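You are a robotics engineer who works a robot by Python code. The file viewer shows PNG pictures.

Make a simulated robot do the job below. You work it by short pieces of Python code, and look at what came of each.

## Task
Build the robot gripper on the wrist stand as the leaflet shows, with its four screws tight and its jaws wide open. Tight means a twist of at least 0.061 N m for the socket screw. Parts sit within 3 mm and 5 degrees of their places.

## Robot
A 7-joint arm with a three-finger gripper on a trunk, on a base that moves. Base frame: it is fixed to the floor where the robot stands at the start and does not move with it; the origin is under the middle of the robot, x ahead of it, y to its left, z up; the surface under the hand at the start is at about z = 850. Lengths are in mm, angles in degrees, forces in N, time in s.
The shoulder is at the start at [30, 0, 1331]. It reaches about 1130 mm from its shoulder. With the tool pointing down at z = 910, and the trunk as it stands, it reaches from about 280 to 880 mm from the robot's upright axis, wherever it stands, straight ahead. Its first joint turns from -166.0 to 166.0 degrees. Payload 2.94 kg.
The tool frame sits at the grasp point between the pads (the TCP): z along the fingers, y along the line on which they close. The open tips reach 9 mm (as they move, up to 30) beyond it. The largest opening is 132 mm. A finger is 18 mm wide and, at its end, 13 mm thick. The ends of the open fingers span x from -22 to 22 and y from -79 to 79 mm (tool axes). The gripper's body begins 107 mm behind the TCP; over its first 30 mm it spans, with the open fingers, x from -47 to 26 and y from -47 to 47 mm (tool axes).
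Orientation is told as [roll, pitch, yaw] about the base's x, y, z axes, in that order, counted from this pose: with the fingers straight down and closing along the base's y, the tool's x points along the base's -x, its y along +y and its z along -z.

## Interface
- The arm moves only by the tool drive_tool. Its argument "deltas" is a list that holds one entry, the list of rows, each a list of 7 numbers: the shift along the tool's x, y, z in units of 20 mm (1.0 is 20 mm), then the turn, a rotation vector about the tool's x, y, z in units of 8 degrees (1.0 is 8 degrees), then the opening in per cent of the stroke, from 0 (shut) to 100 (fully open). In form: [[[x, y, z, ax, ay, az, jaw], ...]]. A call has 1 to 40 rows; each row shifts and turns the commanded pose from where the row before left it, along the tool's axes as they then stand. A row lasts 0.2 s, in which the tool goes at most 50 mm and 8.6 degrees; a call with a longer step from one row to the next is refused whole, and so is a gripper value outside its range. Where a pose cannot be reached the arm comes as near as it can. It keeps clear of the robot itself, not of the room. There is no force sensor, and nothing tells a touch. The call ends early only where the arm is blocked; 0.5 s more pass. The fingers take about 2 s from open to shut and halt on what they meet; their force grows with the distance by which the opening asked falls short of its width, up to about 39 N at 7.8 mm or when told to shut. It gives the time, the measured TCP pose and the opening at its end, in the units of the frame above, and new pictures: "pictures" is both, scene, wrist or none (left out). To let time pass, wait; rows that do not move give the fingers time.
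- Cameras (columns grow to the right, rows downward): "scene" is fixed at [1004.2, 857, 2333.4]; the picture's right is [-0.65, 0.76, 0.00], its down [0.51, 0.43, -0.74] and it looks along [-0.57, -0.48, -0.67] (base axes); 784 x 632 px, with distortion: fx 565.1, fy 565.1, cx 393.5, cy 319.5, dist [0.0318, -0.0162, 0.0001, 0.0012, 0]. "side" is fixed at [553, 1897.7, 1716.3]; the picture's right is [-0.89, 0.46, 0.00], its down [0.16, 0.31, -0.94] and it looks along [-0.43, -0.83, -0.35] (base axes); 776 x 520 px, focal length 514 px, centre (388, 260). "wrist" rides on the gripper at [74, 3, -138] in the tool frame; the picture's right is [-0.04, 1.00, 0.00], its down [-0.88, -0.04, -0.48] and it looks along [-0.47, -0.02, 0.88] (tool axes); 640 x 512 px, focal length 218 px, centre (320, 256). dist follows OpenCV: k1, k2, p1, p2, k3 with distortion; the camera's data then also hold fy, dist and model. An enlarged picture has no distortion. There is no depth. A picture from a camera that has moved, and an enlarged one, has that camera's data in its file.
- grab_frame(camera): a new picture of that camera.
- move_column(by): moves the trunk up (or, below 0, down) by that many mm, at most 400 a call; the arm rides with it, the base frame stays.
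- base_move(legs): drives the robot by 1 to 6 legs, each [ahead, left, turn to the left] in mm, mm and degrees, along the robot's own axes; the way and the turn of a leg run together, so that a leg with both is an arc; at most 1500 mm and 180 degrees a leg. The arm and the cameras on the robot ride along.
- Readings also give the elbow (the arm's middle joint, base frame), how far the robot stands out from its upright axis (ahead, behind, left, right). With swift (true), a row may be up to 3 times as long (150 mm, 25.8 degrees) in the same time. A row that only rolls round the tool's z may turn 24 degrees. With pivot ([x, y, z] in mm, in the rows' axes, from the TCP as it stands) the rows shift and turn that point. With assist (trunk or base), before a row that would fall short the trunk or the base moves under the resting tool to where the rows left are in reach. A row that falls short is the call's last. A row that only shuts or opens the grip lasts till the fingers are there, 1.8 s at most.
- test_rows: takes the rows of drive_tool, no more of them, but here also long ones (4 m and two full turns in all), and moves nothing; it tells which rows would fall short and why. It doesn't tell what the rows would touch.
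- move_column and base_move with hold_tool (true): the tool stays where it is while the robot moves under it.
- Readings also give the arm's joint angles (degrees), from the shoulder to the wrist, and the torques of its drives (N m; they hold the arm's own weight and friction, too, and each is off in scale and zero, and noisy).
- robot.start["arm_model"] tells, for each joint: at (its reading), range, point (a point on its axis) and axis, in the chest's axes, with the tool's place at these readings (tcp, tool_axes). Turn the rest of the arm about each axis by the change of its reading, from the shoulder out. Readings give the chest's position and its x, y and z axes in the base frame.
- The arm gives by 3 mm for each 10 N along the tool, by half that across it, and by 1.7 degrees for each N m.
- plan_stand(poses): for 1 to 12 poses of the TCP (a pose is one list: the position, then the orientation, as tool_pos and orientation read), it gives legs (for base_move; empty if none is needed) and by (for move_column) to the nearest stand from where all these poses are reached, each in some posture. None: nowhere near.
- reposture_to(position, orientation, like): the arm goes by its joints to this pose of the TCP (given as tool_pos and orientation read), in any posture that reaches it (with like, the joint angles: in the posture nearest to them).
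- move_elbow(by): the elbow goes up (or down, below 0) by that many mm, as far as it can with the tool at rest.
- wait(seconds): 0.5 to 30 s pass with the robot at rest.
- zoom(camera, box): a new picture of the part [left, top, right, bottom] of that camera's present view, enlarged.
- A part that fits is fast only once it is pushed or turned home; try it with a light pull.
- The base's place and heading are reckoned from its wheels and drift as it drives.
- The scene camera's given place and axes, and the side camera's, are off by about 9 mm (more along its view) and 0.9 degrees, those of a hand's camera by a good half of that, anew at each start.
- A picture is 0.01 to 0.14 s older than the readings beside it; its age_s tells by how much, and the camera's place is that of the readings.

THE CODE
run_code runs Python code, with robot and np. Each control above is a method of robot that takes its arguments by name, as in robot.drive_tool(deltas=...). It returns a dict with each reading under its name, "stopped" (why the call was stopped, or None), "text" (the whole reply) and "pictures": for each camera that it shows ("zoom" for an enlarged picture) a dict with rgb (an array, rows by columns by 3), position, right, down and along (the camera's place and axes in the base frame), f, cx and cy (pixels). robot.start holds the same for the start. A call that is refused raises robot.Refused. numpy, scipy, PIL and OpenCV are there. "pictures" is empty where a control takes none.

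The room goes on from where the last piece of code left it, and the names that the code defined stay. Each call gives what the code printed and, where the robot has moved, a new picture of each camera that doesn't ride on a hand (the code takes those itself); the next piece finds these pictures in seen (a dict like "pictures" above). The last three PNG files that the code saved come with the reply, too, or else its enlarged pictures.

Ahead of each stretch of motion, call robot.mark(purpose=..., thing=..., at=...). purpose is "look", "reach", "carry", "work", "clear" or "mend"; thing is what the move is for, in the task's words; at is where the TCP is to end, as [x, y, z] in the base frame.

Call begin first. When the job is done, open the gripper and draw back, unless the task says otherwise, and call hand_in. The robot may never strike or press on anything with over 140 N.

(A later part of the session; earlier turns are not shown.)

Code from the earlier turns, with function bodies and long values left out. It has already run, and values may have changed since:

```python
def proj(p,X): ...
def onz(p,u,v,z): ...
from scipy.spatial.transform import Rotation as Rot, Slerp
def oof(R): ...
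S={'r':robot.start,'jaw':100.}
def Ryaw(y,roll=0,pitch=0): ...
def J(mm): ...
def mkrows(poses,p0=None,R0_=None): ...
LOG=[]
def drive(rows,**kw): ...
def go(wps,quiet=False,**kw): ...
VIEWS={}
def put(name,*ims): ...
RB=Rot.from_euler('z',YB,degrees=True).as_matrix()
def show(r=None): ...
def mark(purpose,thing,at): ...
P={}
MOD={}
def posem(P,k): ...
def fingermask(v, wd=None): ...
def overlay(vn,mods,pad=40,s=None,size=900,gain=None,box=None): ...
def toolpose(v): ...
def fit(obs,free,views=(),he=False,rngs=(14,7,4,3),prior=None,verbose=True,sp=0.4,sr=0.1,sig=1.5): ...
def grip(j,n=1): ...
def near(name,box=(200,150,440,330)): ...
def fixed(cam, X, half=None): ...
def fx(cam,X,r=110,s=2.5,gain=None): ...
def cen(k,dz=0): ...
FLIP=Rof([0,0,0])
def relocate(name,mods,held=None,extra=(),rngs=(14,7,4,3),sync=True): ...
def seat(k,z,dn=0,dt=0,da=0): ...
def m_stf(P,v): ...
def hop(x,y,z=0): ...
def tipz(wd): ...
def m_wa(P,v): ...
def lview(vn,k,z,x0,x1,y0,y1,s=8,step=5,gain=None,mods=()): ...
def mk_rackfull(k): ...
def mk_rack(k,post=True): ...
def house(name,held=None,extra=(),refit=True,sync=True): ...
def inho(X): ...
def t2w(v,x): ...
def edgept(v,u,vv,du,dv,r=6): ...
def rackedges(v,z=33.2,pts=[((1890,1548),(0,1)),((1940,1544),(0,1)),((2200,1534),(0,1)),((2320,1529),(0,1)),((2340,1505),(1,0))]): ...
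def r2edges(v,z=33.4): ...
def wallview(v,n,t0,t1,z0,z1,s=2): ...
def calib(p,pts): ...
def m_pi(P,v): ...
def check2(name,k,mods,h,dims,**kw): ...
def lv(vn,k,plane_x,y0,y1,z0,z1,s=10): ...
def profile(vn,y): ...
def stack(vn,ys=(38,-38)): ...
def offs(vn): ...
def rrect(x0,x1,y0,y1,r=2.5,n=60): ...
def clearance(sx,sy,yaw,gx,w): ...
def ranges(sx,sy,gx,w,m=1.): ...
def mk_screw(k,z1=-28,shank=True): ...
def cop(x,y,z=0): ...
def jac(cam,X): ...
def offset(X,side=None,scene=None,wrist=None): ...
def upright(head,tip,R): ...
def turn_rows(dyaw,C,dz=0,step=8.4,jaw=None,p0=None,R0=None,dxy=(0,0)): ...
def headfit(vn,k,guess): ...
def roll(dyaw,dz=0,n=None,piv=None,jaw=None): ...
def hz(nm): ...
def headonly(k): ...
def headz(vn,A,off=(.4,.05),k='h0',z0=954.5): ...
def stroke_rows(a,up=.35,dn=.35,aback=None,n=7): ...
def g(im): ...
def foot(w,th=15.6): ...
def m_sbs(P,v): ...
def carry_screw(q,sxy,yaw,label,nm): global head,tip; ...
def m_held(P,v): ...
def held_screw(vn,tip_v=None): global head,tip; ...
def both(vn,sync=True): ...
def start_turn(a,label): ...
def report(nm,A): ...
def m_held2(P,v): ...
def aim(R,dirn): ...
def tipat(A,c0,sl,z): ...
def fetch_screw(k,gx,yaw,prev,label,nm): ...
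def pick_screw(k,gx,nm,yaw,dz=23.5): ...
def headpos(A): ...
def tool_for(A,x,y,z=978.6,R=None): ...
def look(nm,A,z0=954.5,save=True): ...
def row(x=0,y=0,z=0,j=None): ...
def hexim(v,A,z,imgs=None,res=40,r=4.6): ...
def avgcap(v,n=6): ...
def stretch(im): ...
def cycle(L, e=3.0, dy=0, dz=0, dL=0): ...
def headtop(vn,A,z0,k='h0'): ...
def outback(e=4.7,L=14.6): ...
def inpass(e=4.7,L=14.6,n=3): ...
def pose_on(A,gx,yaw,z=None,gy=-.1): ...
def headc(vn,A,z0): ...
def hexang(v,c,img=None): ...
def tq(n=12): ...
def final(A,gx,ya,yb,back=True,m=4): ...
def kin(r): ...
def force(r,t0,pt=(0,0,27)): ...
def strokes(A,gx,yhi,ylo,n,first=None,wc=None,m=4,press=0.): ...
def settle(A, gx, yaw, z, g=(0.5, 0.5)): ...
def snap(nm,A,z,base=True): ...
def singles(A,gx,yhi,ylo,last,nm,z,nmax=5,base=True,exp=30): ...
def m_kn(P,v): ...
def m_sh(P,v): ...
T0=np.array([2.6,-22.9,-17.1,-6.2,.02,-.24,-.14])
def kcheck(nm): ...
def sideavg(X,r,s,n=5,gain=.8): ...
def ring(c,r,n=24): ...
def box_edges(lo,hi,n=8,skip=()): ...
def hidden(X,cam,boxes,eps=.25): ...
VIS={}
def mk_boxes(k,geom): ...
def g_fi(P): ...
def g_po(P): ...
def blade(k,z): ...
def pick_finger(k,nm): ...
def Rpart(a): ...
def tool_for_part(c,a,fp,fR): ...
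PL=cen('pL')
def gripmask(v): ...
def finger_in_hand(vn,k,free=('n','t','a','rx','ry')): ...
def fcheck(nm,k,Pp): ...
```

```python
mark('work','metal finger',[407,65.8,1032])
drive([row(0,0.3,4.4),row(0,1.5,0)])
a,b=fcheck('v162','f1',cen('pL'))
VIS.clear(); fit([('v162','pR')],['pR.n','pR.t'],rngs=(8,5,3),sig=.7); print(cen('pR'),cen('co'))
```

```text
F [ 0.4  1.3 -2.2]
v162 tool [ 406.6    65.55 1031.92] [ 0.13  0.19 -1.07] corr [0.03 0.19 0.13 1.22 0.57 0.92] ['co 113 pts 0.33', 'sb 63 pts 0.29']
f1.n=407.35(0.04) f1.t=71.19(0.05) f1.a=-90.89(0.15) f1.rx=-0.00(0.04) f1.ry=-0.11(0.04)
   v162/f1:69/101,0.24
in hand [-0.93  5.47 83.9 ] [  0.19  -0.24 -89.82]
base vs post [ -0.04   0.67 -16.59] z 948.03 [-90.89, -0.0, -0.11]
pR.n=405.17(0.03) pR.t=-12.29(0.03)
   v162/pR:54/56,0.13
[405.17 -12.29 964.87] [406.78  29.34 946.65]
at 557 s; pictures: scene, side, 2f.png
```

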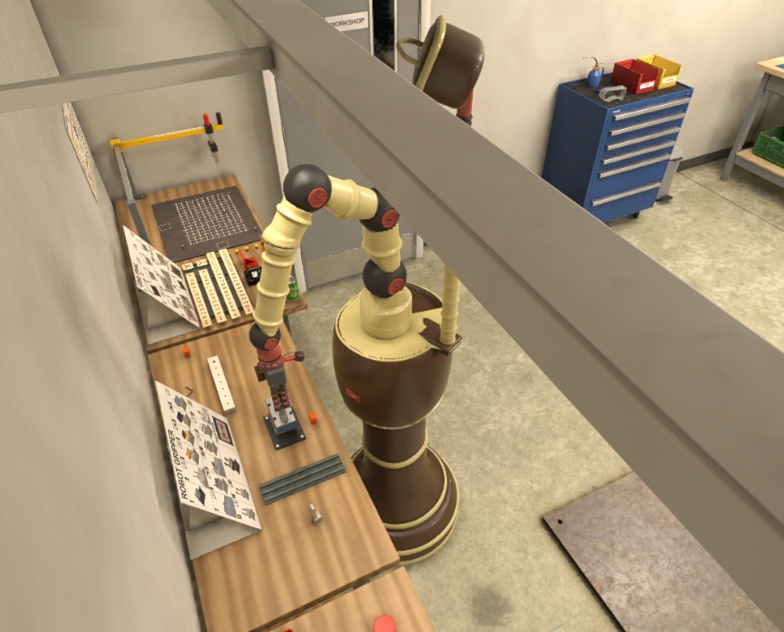

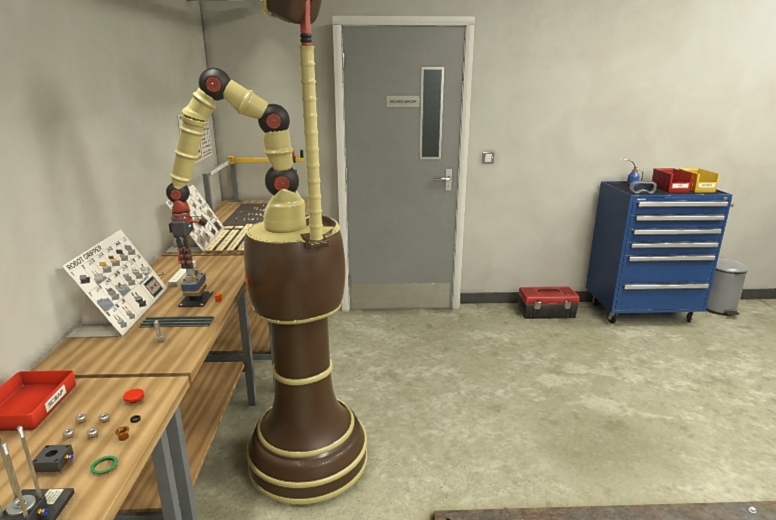

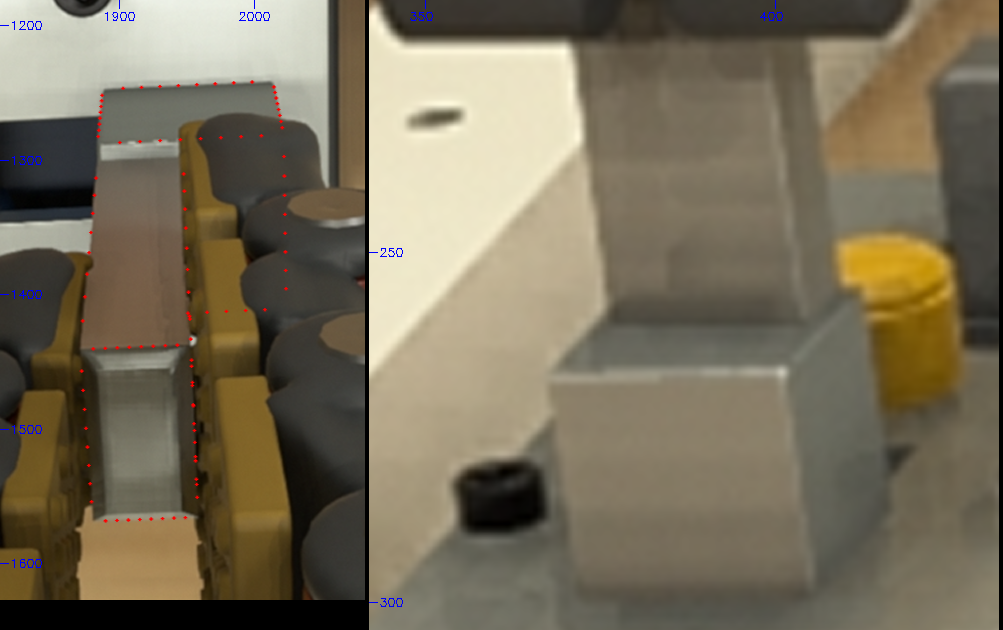

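```python
mark('clear','metal finger',[407,66,1076])
drive([row(0,0.6,-0.4),row(0,0,0,J(24))]); 
p=np.array([406.6,66.0,1032.2]); S['p']=p
R2=Ryaw(P['f2.a']-90); h=blade('f2',77.8); h[2]=970
print(h,oof(R2))
mark('reach','metal finger',h)
go([(p+[0,0,44],S['R'],22),(np.array([412,150,1080.]),Ryaw(-25),40),(h+[0,0,35],R2,40),(h,R2,20)],blend=25,jaw=J(26),jaw_at=.3)
v=near('v163',(190,130,450,330)); fingermask(v); v['gmin']=4; VIS.clear()
put('a1.png',overlay('v163',['f2'],pad=120,size=700))
print({k:round(x,2) for k,x in P.items() if k.startswith(('f2','f1'))})
```

```text
[427.81 369.43 970.  ] [  0.     0.   -83.89]
t 562.3 B [425.9 370.2 969.2] ori [ -0.1   0.2 -83.7] w 26.2 stop None q [-17.4, 25.1, 38.4, 90.8, 0.3, 25.4, 125.1] tq [2.83, -32.55, -20.08, -8.04, 0.09, -0.26, -0.2]
  err [-1.91  0.73 -0.8 ] rows 17
{'f1.n': 407.35, 'f1.t': 71.19, 'f1.z': np.float64(948.03), 'f1.a': -90.89, 'f1.rx': -0.0, 'f1.ry': -0.11, 'f2.n': 421.85, 'f2.t': 368.79, 'f2.z': 848.0, 'f2.a': 6.11, 'f2.rx': 0, 'f2.ry': 0}
at 562 s; pictures: scene, side, a1.png
```

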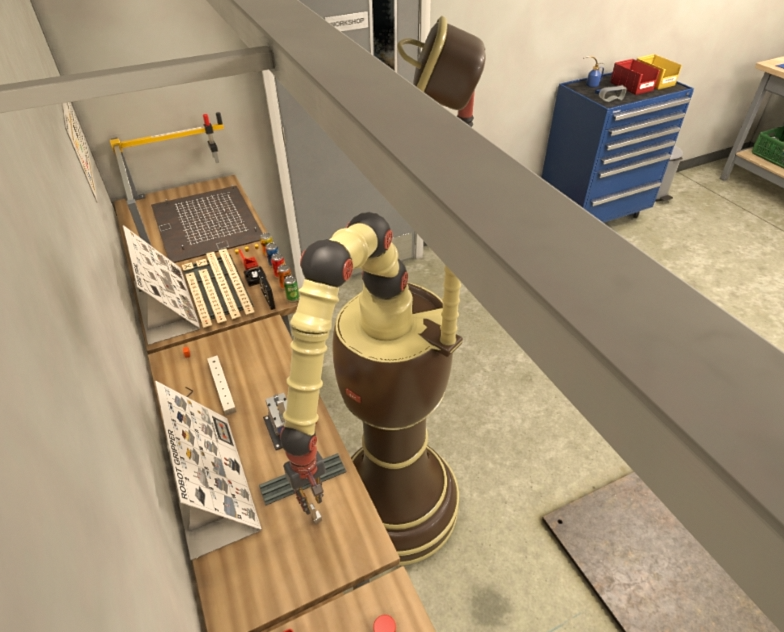

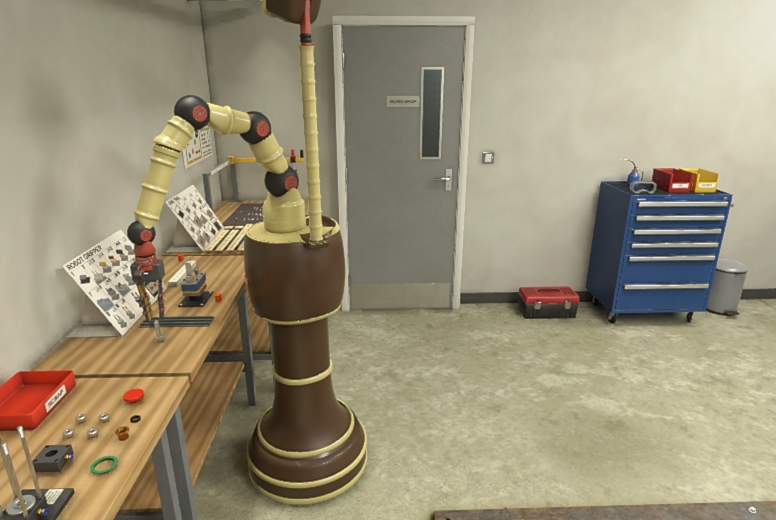

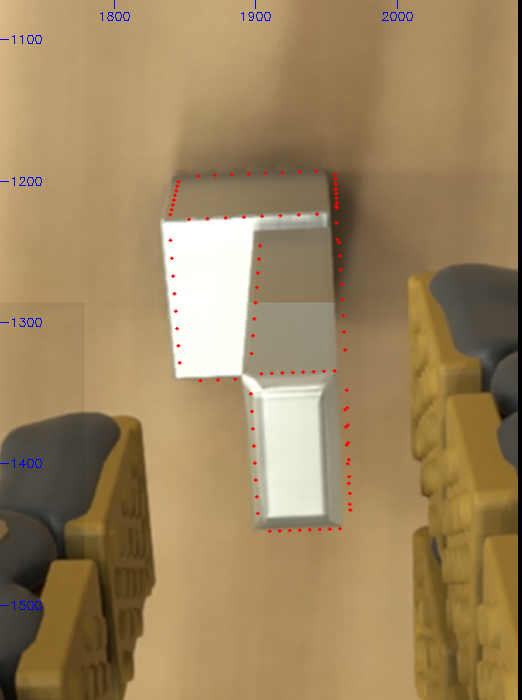

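```python
fit([('v163','f2')],['f2.n','f2.t','f2.a'],rngs=(12,7,4,3),sig=.8)
mark('reach','metal finger',blade('f2',77.8)+[0,0,7])
fp,fR=pick_finger('f2','v164')
put('a2.png',overlay('v164b',['f2'],pad=120,size=700))
```

```text
f2.n=421.04(0.02) f2.t=368.59(0.05) f2.a=6.80(0.17)
   v163/f2:70/101,0.38
t 563.7 B [427.5 369.  933.8] ori [ -0.1   0.1 -83.7] w 19.0 stop None q [-17.3, 28.8, 39.6, 88.7, 0.3, 22.7, 125.0] tq [2.7, -33.68, -20.02, -7.72, 0.06, -0.35, -0.17]
  err [ 0.42 -0.29  1.  ] rows 5
f2.n=421.55(0.02) f2.t=368.20(0.04) f2.a=6.16(0.14)
   v164a/f2:92/115,0.46
blade top in tool [-0.2 -0.   8. ]
t 564.9 B [426.5 369.4 933.7] ori [ -0.2  -0.2 -83. ] w 9.8 stop None q [-17.4, 28.9, 39.6, 88.6, 0.2, 22.8, 124.6] tq [2.58, -33.36, -19.96, -7.75, 0.12, -0.26, -0.18]
f2.n=420.56(0.06) f2.t=368.29(0.05) f2.a=7.63(0.30) f2.rx=-0.27(0.06) f2.ry=-0.31(0.08)
   v164b/f2:42/101,0.19
in hand [-0.1  -5.69 85.72] [-0.08 -0.51 90.63]
at 565 s; pictures: scene, side, a2.png
```

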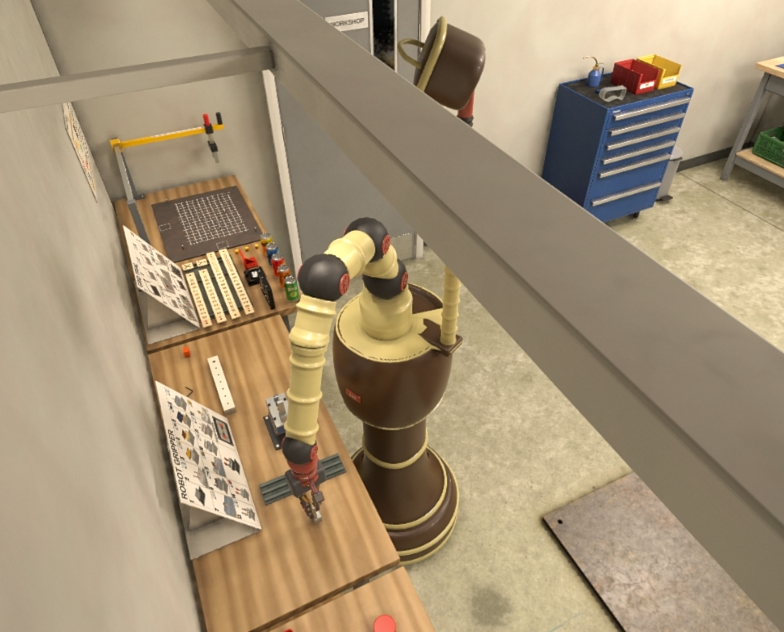

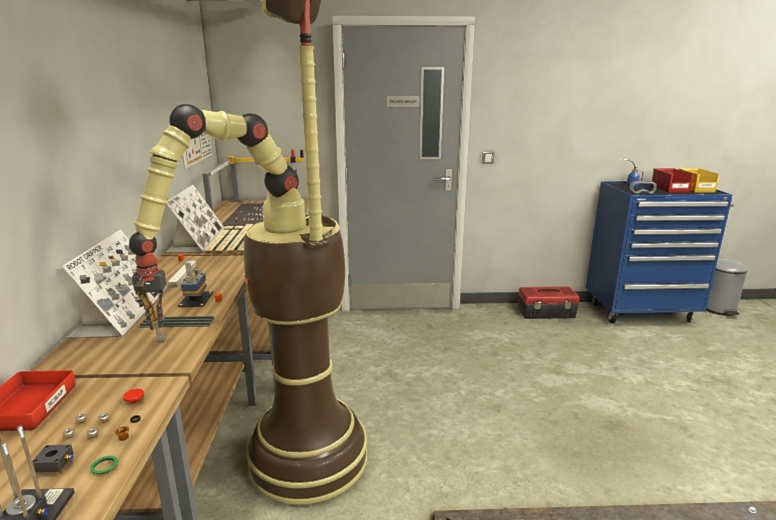

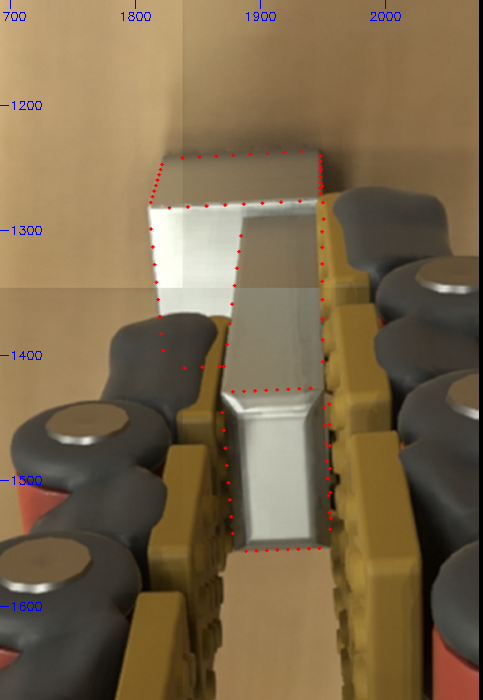

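```python
Pp=cen('pR').copy()
tg,Rg=tool_for_part([Pp[0],Pp[1],975.],89.0,fp,fR); print(tg,oof(Rg))
mark('carry','metal finger',tg-[0,0,27])
p=S['p'].copy()
go([(p+[0,0,50],S['R'],25),(np.array([412,170,1130.]),Ryaw(-25),42),(np.array([tg[0],tg[1]+5,1134.]),Rg,40),(tg,Rg,20)],blend=30)
fp,fR=fcheck('v165','f2',Pp)
VIS.clear(); _=finger_in_hand('v165','f2',free=('n','t','z','a','rx','ry'))
fp0,fR0=fp,fR
fp,fR=np.array([-.9,5.47,83.9]),FLIP@Rpart(-89.8); _=finger_in_hand('v157','f1',free=('n','t','z','a','rx','ry')); fp,fR=fp0,fR0
P.update({'f1.n': 407.35, 'f1.t': 71.5, 'f1.z': 948.03, 'f1.a': -90.89, 'f1.rx': 0.0, 'f1.ry': 0.})
```

```text
[ 405.36   -5.84 1060.67] [-0.51  0.07 -1.63]
t 570.0 B [ 403.8   -6.3 1059. ] ori [-0.3 -0.4 -1.9] w 0.4 stop None q [27.1, -0.6, 41.9, 116.3, -0.6, 22.0, -0.2] tq [2.29, -21.41, -17.22, -7.65, -0.05, -0.32, -0.12]
  err [-1.59 -0.47 -1.67] rows 20
F [ 0.6 -0.2 -1.3]
v165 tool [ 405.36   -6.16 1059.6 ] [-0.24 -0.18 -1.96] corr [ 0.07  0.22 -0.06  1.6   0.15  0.6 ] ['co 111 pts 0.34', 'sb 63 pts 0.28']
f2.n=406.06(0.16) f2.t=-14.37(0.04) f2.a=89.48(0.18) f2.rx=-0.47(0.17) f2.ry=1.39(0.05)
   v165/f2:30/115,0.83
in hand [-0.71 -7.83 85.73] [-0.3   1.15 91.44]
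base vs post [ 0.89 -2.08  9.03] z 973.91 [89.48, -0.47, 1.39]
f2.n=406.46(0.19) f2.t=-14.99(0.05) f2.z=967.71(0.61) f2.a=90.87(0.16) f2.rx=2.51(0.14) f2.ry=1.79(0.05)
   v165/f2:45/115,0.46
in hand [-1.11 -8.41 91.94] [ 2.68  1.55 92.84]
f1.n=409.08(0.12) f1.t=70.04(0.06) f1.z=972.73(0.36) f1.a=-90.46(0.17) f1.rx=-0.45(0.08) f1.ry=-0.53(0.06)
   v157/f1:60/101,0.50
in hand [-1.78  5.39 87.12] [ -0.6   -0.18 -89.34]
at 570 s; pictures: scene, side, 5f.png
```

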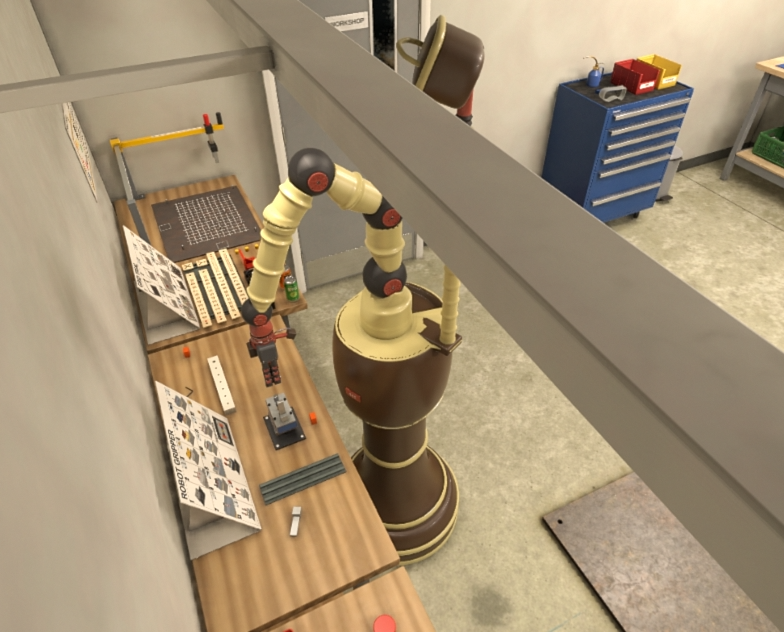

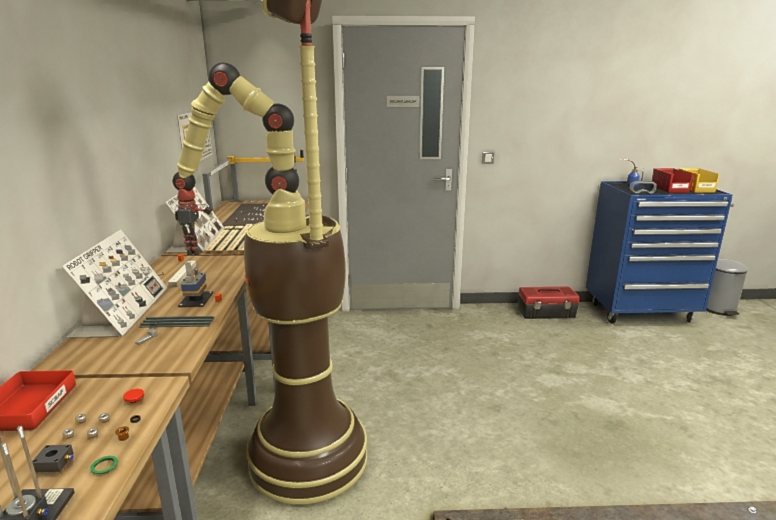

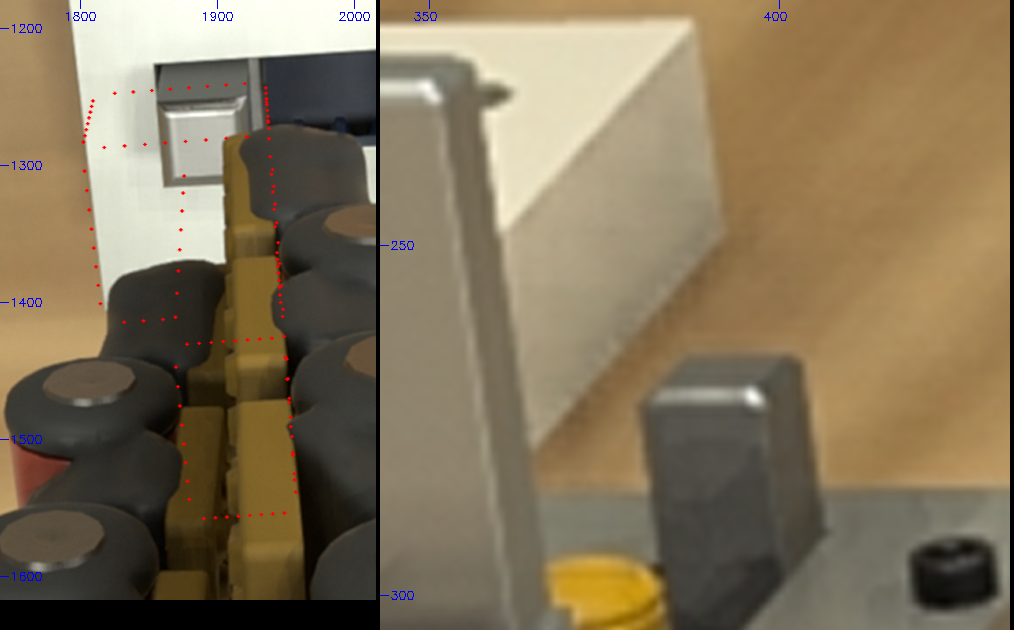

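```python
X=np.array([455,345,858.])
put('b1.png',fx('scene',X,200,2.2),fx('side',X,200,2.2))
zs=fixed('scene',X); zd=fixed('side',X)
print(proj(zs,X),proj(zd,X))
for r in LOG[-5:]: print(r['clock'],(RB.T@np.array(r['tool_pos'])).round(1),r['gripper_width'],r['stopped'])
```

```text
[392.7  318.85] [388.02 259.94]
557.9 [ 404.8   66.5 1031.2] 23.8 None
562.3 [425.9 370.2 969.2] 26.2 None
563.7 [427.5 369.  933.8] 19.0 None
564.9 [426.5 369.4 933.7] 9.8 None
570.0 [ 403.8   -6.3 1059. ] 0.4 None
at 570 s; pictures: b1.png
```

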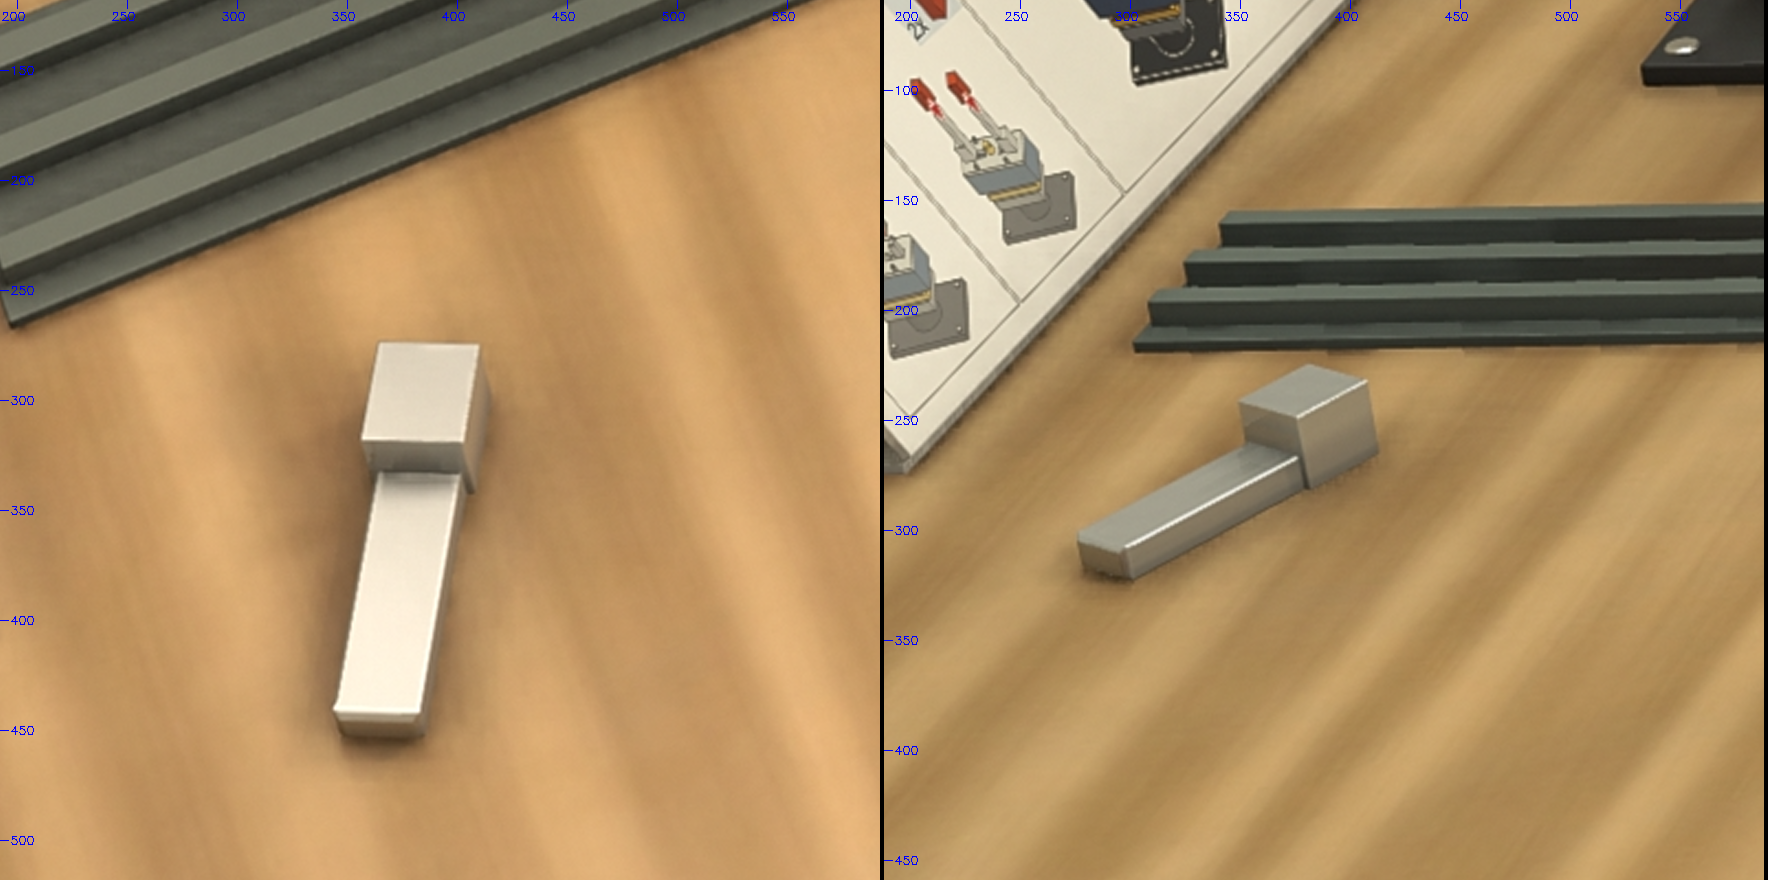

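```python
cl={c:v for c,v in zip(MOD['f2'].__code__.co_freevars,[x.cell_contents for x in MOD['f2'].__closure__])}
print(cl)
am=robot.start['arm_model']; print(am)
print(RB)
# rough pose from the fixed views
A=onz(zs,422,274,869.5);B=onz(zs,365,274,869.5);C=onz(zs,345,441,858);D=onz(zs,383,442,858);print(onz(zs,410,274,869.5),B,C,D)
print(onz(zd,381,225,869.5),onz(zd,407,232,869.5),onz(zd,276,306,858),onz(zd,298,309,858))
```

```text
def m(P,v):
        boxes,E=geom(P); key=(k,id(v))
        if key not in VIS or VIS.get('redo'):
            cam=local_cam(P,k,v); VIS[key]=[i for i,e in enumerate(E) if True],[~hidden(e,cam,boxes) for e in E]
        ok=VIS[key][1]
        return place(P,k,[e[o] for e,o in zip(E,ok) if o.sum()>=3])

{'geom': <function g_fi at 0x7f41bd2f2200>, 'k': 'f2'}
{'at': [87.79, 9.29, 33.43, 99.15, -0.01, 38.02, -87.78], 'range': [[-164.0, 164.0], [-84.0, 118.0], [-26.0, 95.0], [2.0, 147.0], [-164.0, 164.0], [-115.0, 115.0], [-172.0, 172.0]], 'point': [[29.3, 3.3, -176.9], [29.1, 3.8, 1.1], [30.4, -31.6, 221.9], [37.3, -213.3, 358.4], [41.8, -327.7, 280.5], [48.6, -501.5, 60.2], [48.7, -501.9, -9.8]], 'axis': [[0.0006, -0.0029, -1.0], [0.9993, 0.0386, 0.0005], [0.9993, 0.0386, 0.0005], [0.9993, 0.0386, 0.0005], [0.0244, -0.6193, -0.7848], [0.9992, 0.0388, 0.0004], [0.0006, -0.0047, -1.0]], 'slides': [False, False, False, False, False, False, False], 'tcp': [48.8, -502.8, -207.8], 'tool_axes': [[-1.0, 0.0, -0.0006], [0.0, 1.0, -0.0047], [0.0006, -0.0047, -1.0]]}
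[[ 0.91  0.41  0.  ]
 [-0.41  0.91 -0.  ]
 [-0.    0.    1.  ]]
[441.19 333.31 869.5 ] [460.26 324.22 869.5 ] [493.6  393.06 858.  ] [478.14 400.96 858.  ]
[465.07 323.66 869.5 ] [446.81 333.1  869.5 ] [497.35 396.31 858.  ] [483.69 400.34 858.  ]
at 570 s; pictures: none, as the robot has not moved
```

```python
print({k:round(x,2) for k,x in P.items() if k.startswith('fi.')}); print([ (w,round(float(tipz(w)),2)) for w in (8,14,18,22,26,30,36,40)])
def g_fl(P):
    L,W,H,T,B,Z,e=[P['fi.'+a] for a in ('L','W','H','T','B','Z','e')]
    b1=([0,-W/2,0],[H,W/2,L]); b2=([H-1,-B/2,e],[Z,B/2,e+T])
    E=box_edges(*b1,skip=((1,1,0),))+box_edges([H,-B/2,e],b2[1],skip=((1,0,0),(2,0,0),(2,0,1)))
    return [b1,b2],E
MOD['fl']=mk_boxes('fl',g_fl)
P.update({'fl.n':450.7,'fl.t':328.8,'fl.z':848.,'fl.a':62.7,'fl.rx':0,'fl.ry':0})
def flpt(x,z): R,c=posem(P,'fl'); return c+R@[x,0,z]
Rp=Ryaw(62.7-180); gp=flpt(50,32.5); print(gp,Rp[:,0])
ya=np.radians(-1.0); zz=np.array([-np.sin(ya),np.cos(ya),0]); xx=np.array([0,0,1.]); RH=np.array([xx,np.cross(zz,xx),zz]).T
hov=np.array([405.,-33,1024])
p0=S['p'].copy();Rc=S['R'].copy()
def slerp(A,B,s): return Slerp([0,1],Rot.from_matrix([A,B]))(s).as_matrix()
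poses=[(p0+[30,20,10],Rc,20),(np.array([475,200,1060.]),Ryaw(-60),20),(gp+[0,0,40],Rp,20),(gp,Rp,20),(gp+[0,0,60],Rp,20),(np.array([485,250,1000.]),slerp(Rp,RH,.3),20),(np.array([485,100,1025.]),slerp(Rp,RH,.7),20),(np.array([470,-20,1028.]),RH,20),(hov,RH,20),(hov-[0,0,32],RH,20)]
t=robot.test_rows(deltas=[mkrows(poses)]); print(t['text'])
```

```text
{'fi.L': 21.7, 'fi.W': 21.9, 'fi.H': 22.44, 'fi.T': 9.98, 'fi.B': 17.92, 'fi.Z': 76.25, 'fi.e': -0.1}
[(8, 30.34), (14, 31.11), (18, 31.53), (22, 31.87), (26, 32.15), (30, 32.37), (36, 32.56), (40, 32.6)]
[473.63 373.23 880.5 ] [0.46 0.89 0.  ]
every row is in reach
at 570 s; pictures: scene, side
```

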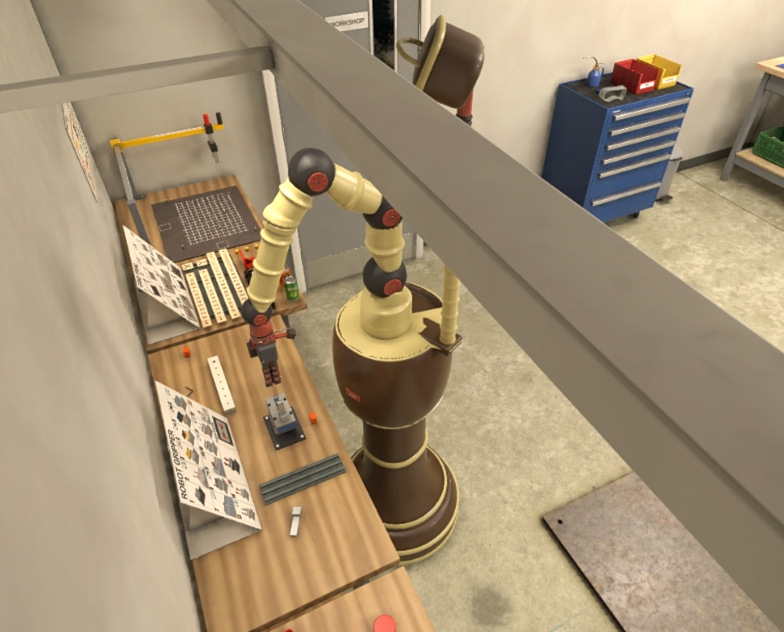

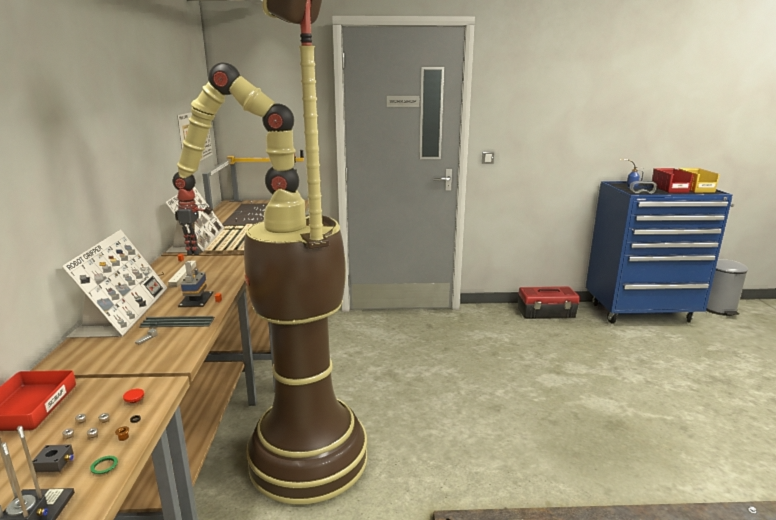

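```python
mark('mend','metal finger',gp)
p0=S['p'].copy()
go([(np.array([455,45,1080.]),Ryaw(-18),35),(np.array([472,250,1010.]),Ryaw(-85),42),(gp+[0,0,55],Rp,35),(gp+[0,0,30],Rp,16)],blend=30,jaw=J(36))
v=near('v166',(190,110,450,370)); fingermask(v); v['gmin']=4; VIS.clear()
put('b2.png',overlay('v166',['fl'],pad=150,size=800))
```

```text
t 574.9 B [472.9 373.9 909.4] ori [   0.     0.  -117.2] w 36.0 stop None q [-14.7, 34.8, 38.7, 81.4, -0.3, 24.8, 156.5] tq [2.75, -35.66, -20.39, -8.15, 0.03, -0.27, -0.12]
  err [-0.72  0.71 -1.1 ] rows 19
at 575 s; pictures: scene, side, b2.png
```

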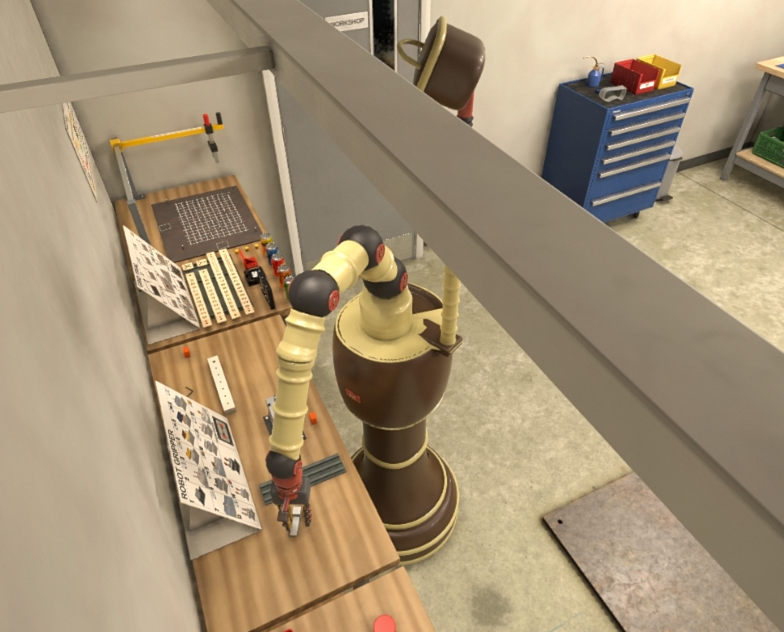

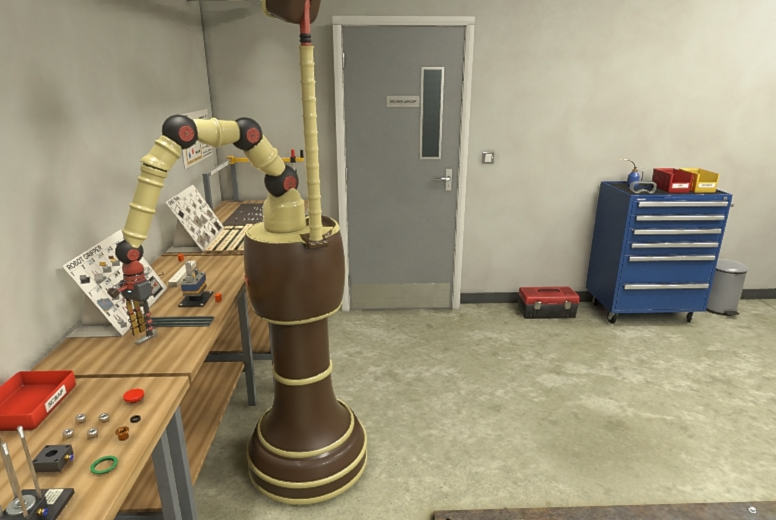

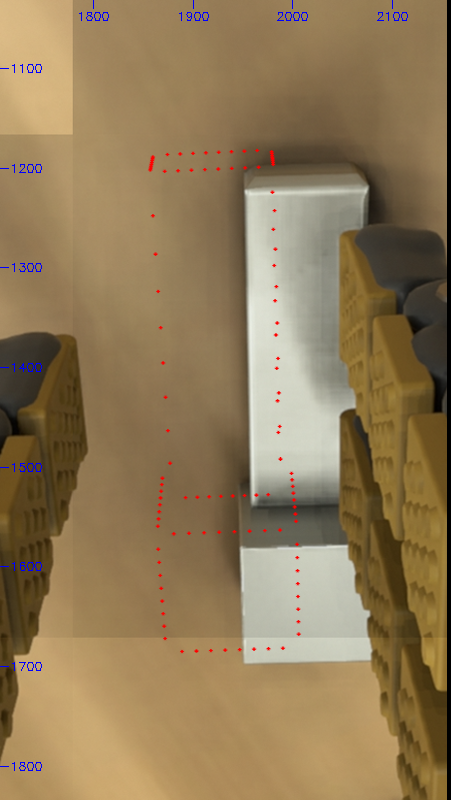

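```python
v=VIEWS['v166']
A=onz(v,1951,1696,869.7); B=onz(v,1953,1220,858); C=onz(v,1958,1535,858); print(A,B,C)
d=B-C; ang=np.degrees(np.arctan2(d[1],d[0])); print(ang)
Rz_=Rot.from_euler('z',ang,degrees=True).as_matrix(); tp,tR=toolpose(v)
side=np.sign((Rz_[:,1]@tR[:,1]))
c=A+side*Rz_[:,1]*10.9
P.update({'fl.n':c[0],'fl.t':c[1],'fl.a':ang}); VIS.clear()
fit([('v166','fl')],['fl.n','fl.t','fl.a'],rngs=(14,8,5,3),sig=.8)
put('b3.png',overlay('v166',['fl'],pad=100,size=900)); print(tp, tR.T@(flpt(50,0)-tp))
```

```text
[451.14 325.51 869.7 ] [488.69 391.6  858.  ] [463.96 345.73 858.  ]
61.6622419503395
fl.n=460.49(0.04) fl.t=320.32(0.03) fl.a=61.91(0.04)
   v166/fl:93/128,0.48
[472.92 373.94 909.4 ] [-3.38 14.23 61.4 ]
at 575 s; pictures: b3.png
```

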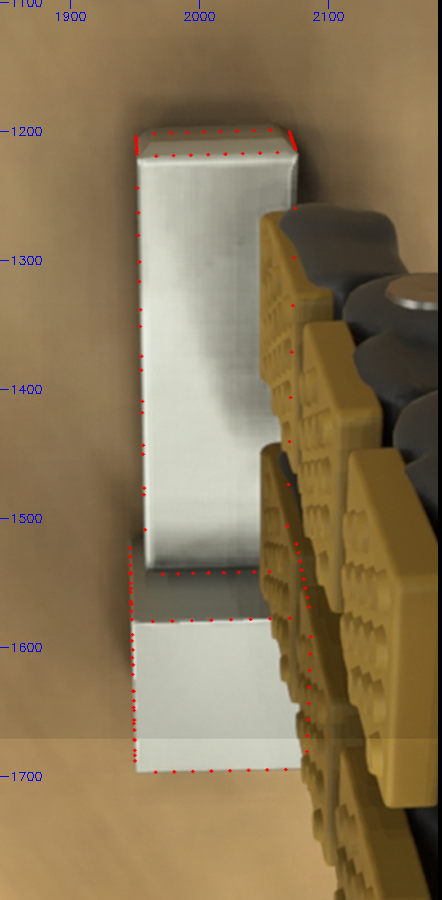

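```python
Rp=Ryaw(P['fl.a']-180); gp=flpt(49.5,35.0); Tq=np.array(S['r']['joint torques'])
mark('mend','metal finger',gp-[0,0,2])
go([(gp+[0,0,16],Rp,12),(gp,Rp,8)],blend=5,jaw=J(28),jaw_at=.4)
print('F',force(S['r'],Tq,(0,0,31))[0].round(1))
v=near('v167',(190,130,450,390)); fingermask(v); v['gmin']=4; VIS.clear()
fit([('v167','fl')],['fl.n','fl.t','fl.a'],rngs=(14,8,5,3),sig=.8); tp,tR=toolpose(v); print(tp,tR.T@(flpt(49.5,0)-tp))
P0=dict(P); fit([('v167','fl')],['fl.n','fl.t','fl.a','fl.z'],rngs=(5,3),sig=.8); print(tR.T@(flpt(49.5,0)-tp)); P.update(P0)
fit([('v166','fl')],['fl.n','fl.t','fl.a','fl.z'],rngs=(14,8,5,3),sig=.8); P.update(P0)
put('b4.png',overlay('v167',['fl'],pad=160,size=800),fx('side',flpt(50,5),60,6))
```

```text
t 576.2 B [482.7 362.7 883.6] ori [   0.1   -0.3 -118. ] w 27.9 stop None q [-13.3, 37.9, 39.0, 79.2, -0.5, 23.8, 156.0] tq [3.08, -36.69, -20.45, -8.1, -0.08, -0.36, -0.07]
  err [-1.08 -1.31  0.6 ] rows 6
F [ 0.5 -0.5  0.5]
fl.n=459.82(0.04) fl.t=320.12(0.03) fl.a=61.67(0.05)
   v167/fl:81/112,0.55
[482.72 362.68 883.6 ] [ 1.35 -0.01 35.59]
fl.n=459.41(0.04) fl.t=319.28(0.05) fl.a=61.84(0.04) fl.z=846.76(0.11)
   v167/fl:82/112,0.32
[ 0.43 -0.13 36.83]
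fl.n=459.96(0.05) fl.t=319.33(0.08) fl.a=61.90(0.05) fl.z=846.28(0.17)
   v166/fl:77/128,0.55
at 576 s; pictures: scene, side, b4.png
```

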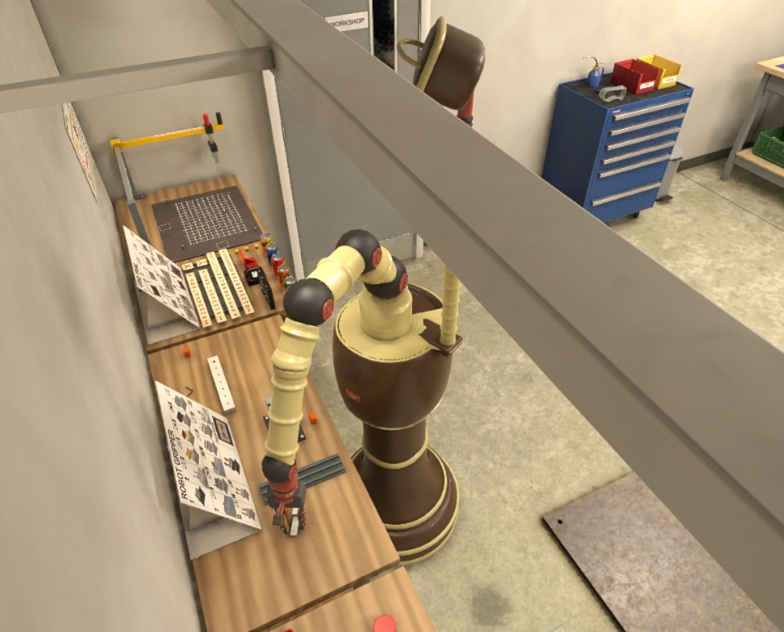

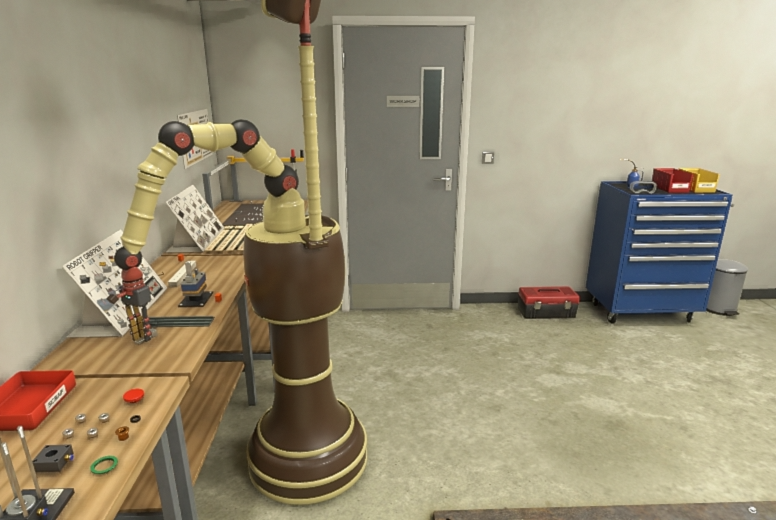

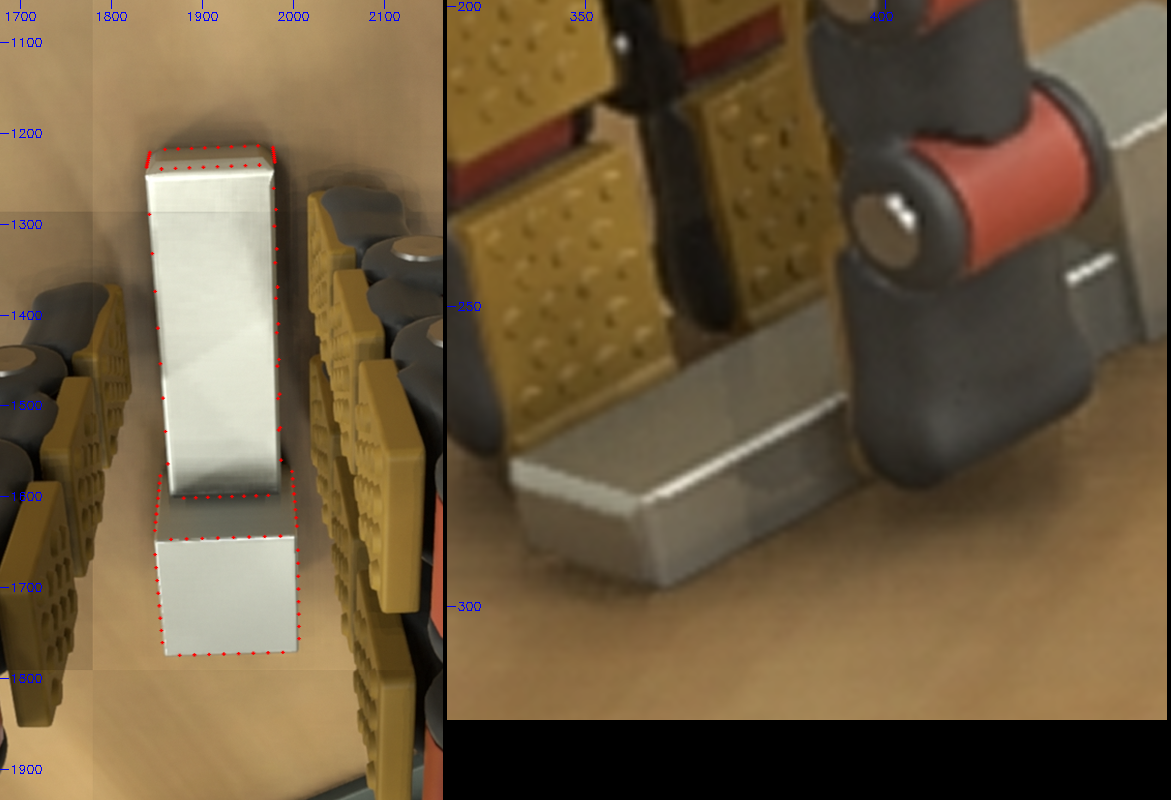

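```python
Tq=np.array(S['r']['joint torques'])
drive([row(.3,0,4.0)]); print('F',force(S['r'],Tq,(0,0,31))[0].round(1)); show()
grip(0); print('F',force(S['r'],Tq,(0,0,31))[0].round(1))
v=near('v168',(190,130,450,390)); fingermask(v); v['gmin']=4; VIS.clear()
tp,tR=toolpose(v); P['fl.z']=tp[2]-32.4
fit([('v168','fl')],['fl.n','fl.t','fl.a','fl.z'],rngs=(14,8,5,3),sig=.8); print(tp,tR.T@(flpt(49.5,0)-tp))
put('b5.png',overlay('v168',['fl'],pad=160,size=800),fx('side',flpt(50,5),60,6))
```

```text
F [-0.4  1.  -1.7]
t 576.8 B [484.6 363.8 879.5] ori [   0.1   -0.3 -118. ] w 27.9 stop None q [-13.3, 38.5, 39.0, 78.8, -0.5, 23.6, 156.0] tq [2.68, -36.13, -19.97, -7.49, 0.08, -0.51, -0.17]
t 578.0 B [484.4 363.  879.7] ori [   0.1   -0.3 -118. ] w 17.9 stop None q [-13.3, 38.5, 39.1, 78.8, -0.5, 23.5, 156.0] tq [2.02, -36.36, -20.66, -8.33, -0.06, -0.18, -0.09]
F [-0.9  0.6  0.8]
fl.n=460.48(0.12) fl.t=320.23(0.09) fl.a=61.28(0.11) fl.z=848.64(0.12)
   v168/fl:46/115,0.41
[484.43 363.01 879.7 ] [ 0.64 -0.5  31.06]
at 578 s; pictures: scene, side, b5.png
```

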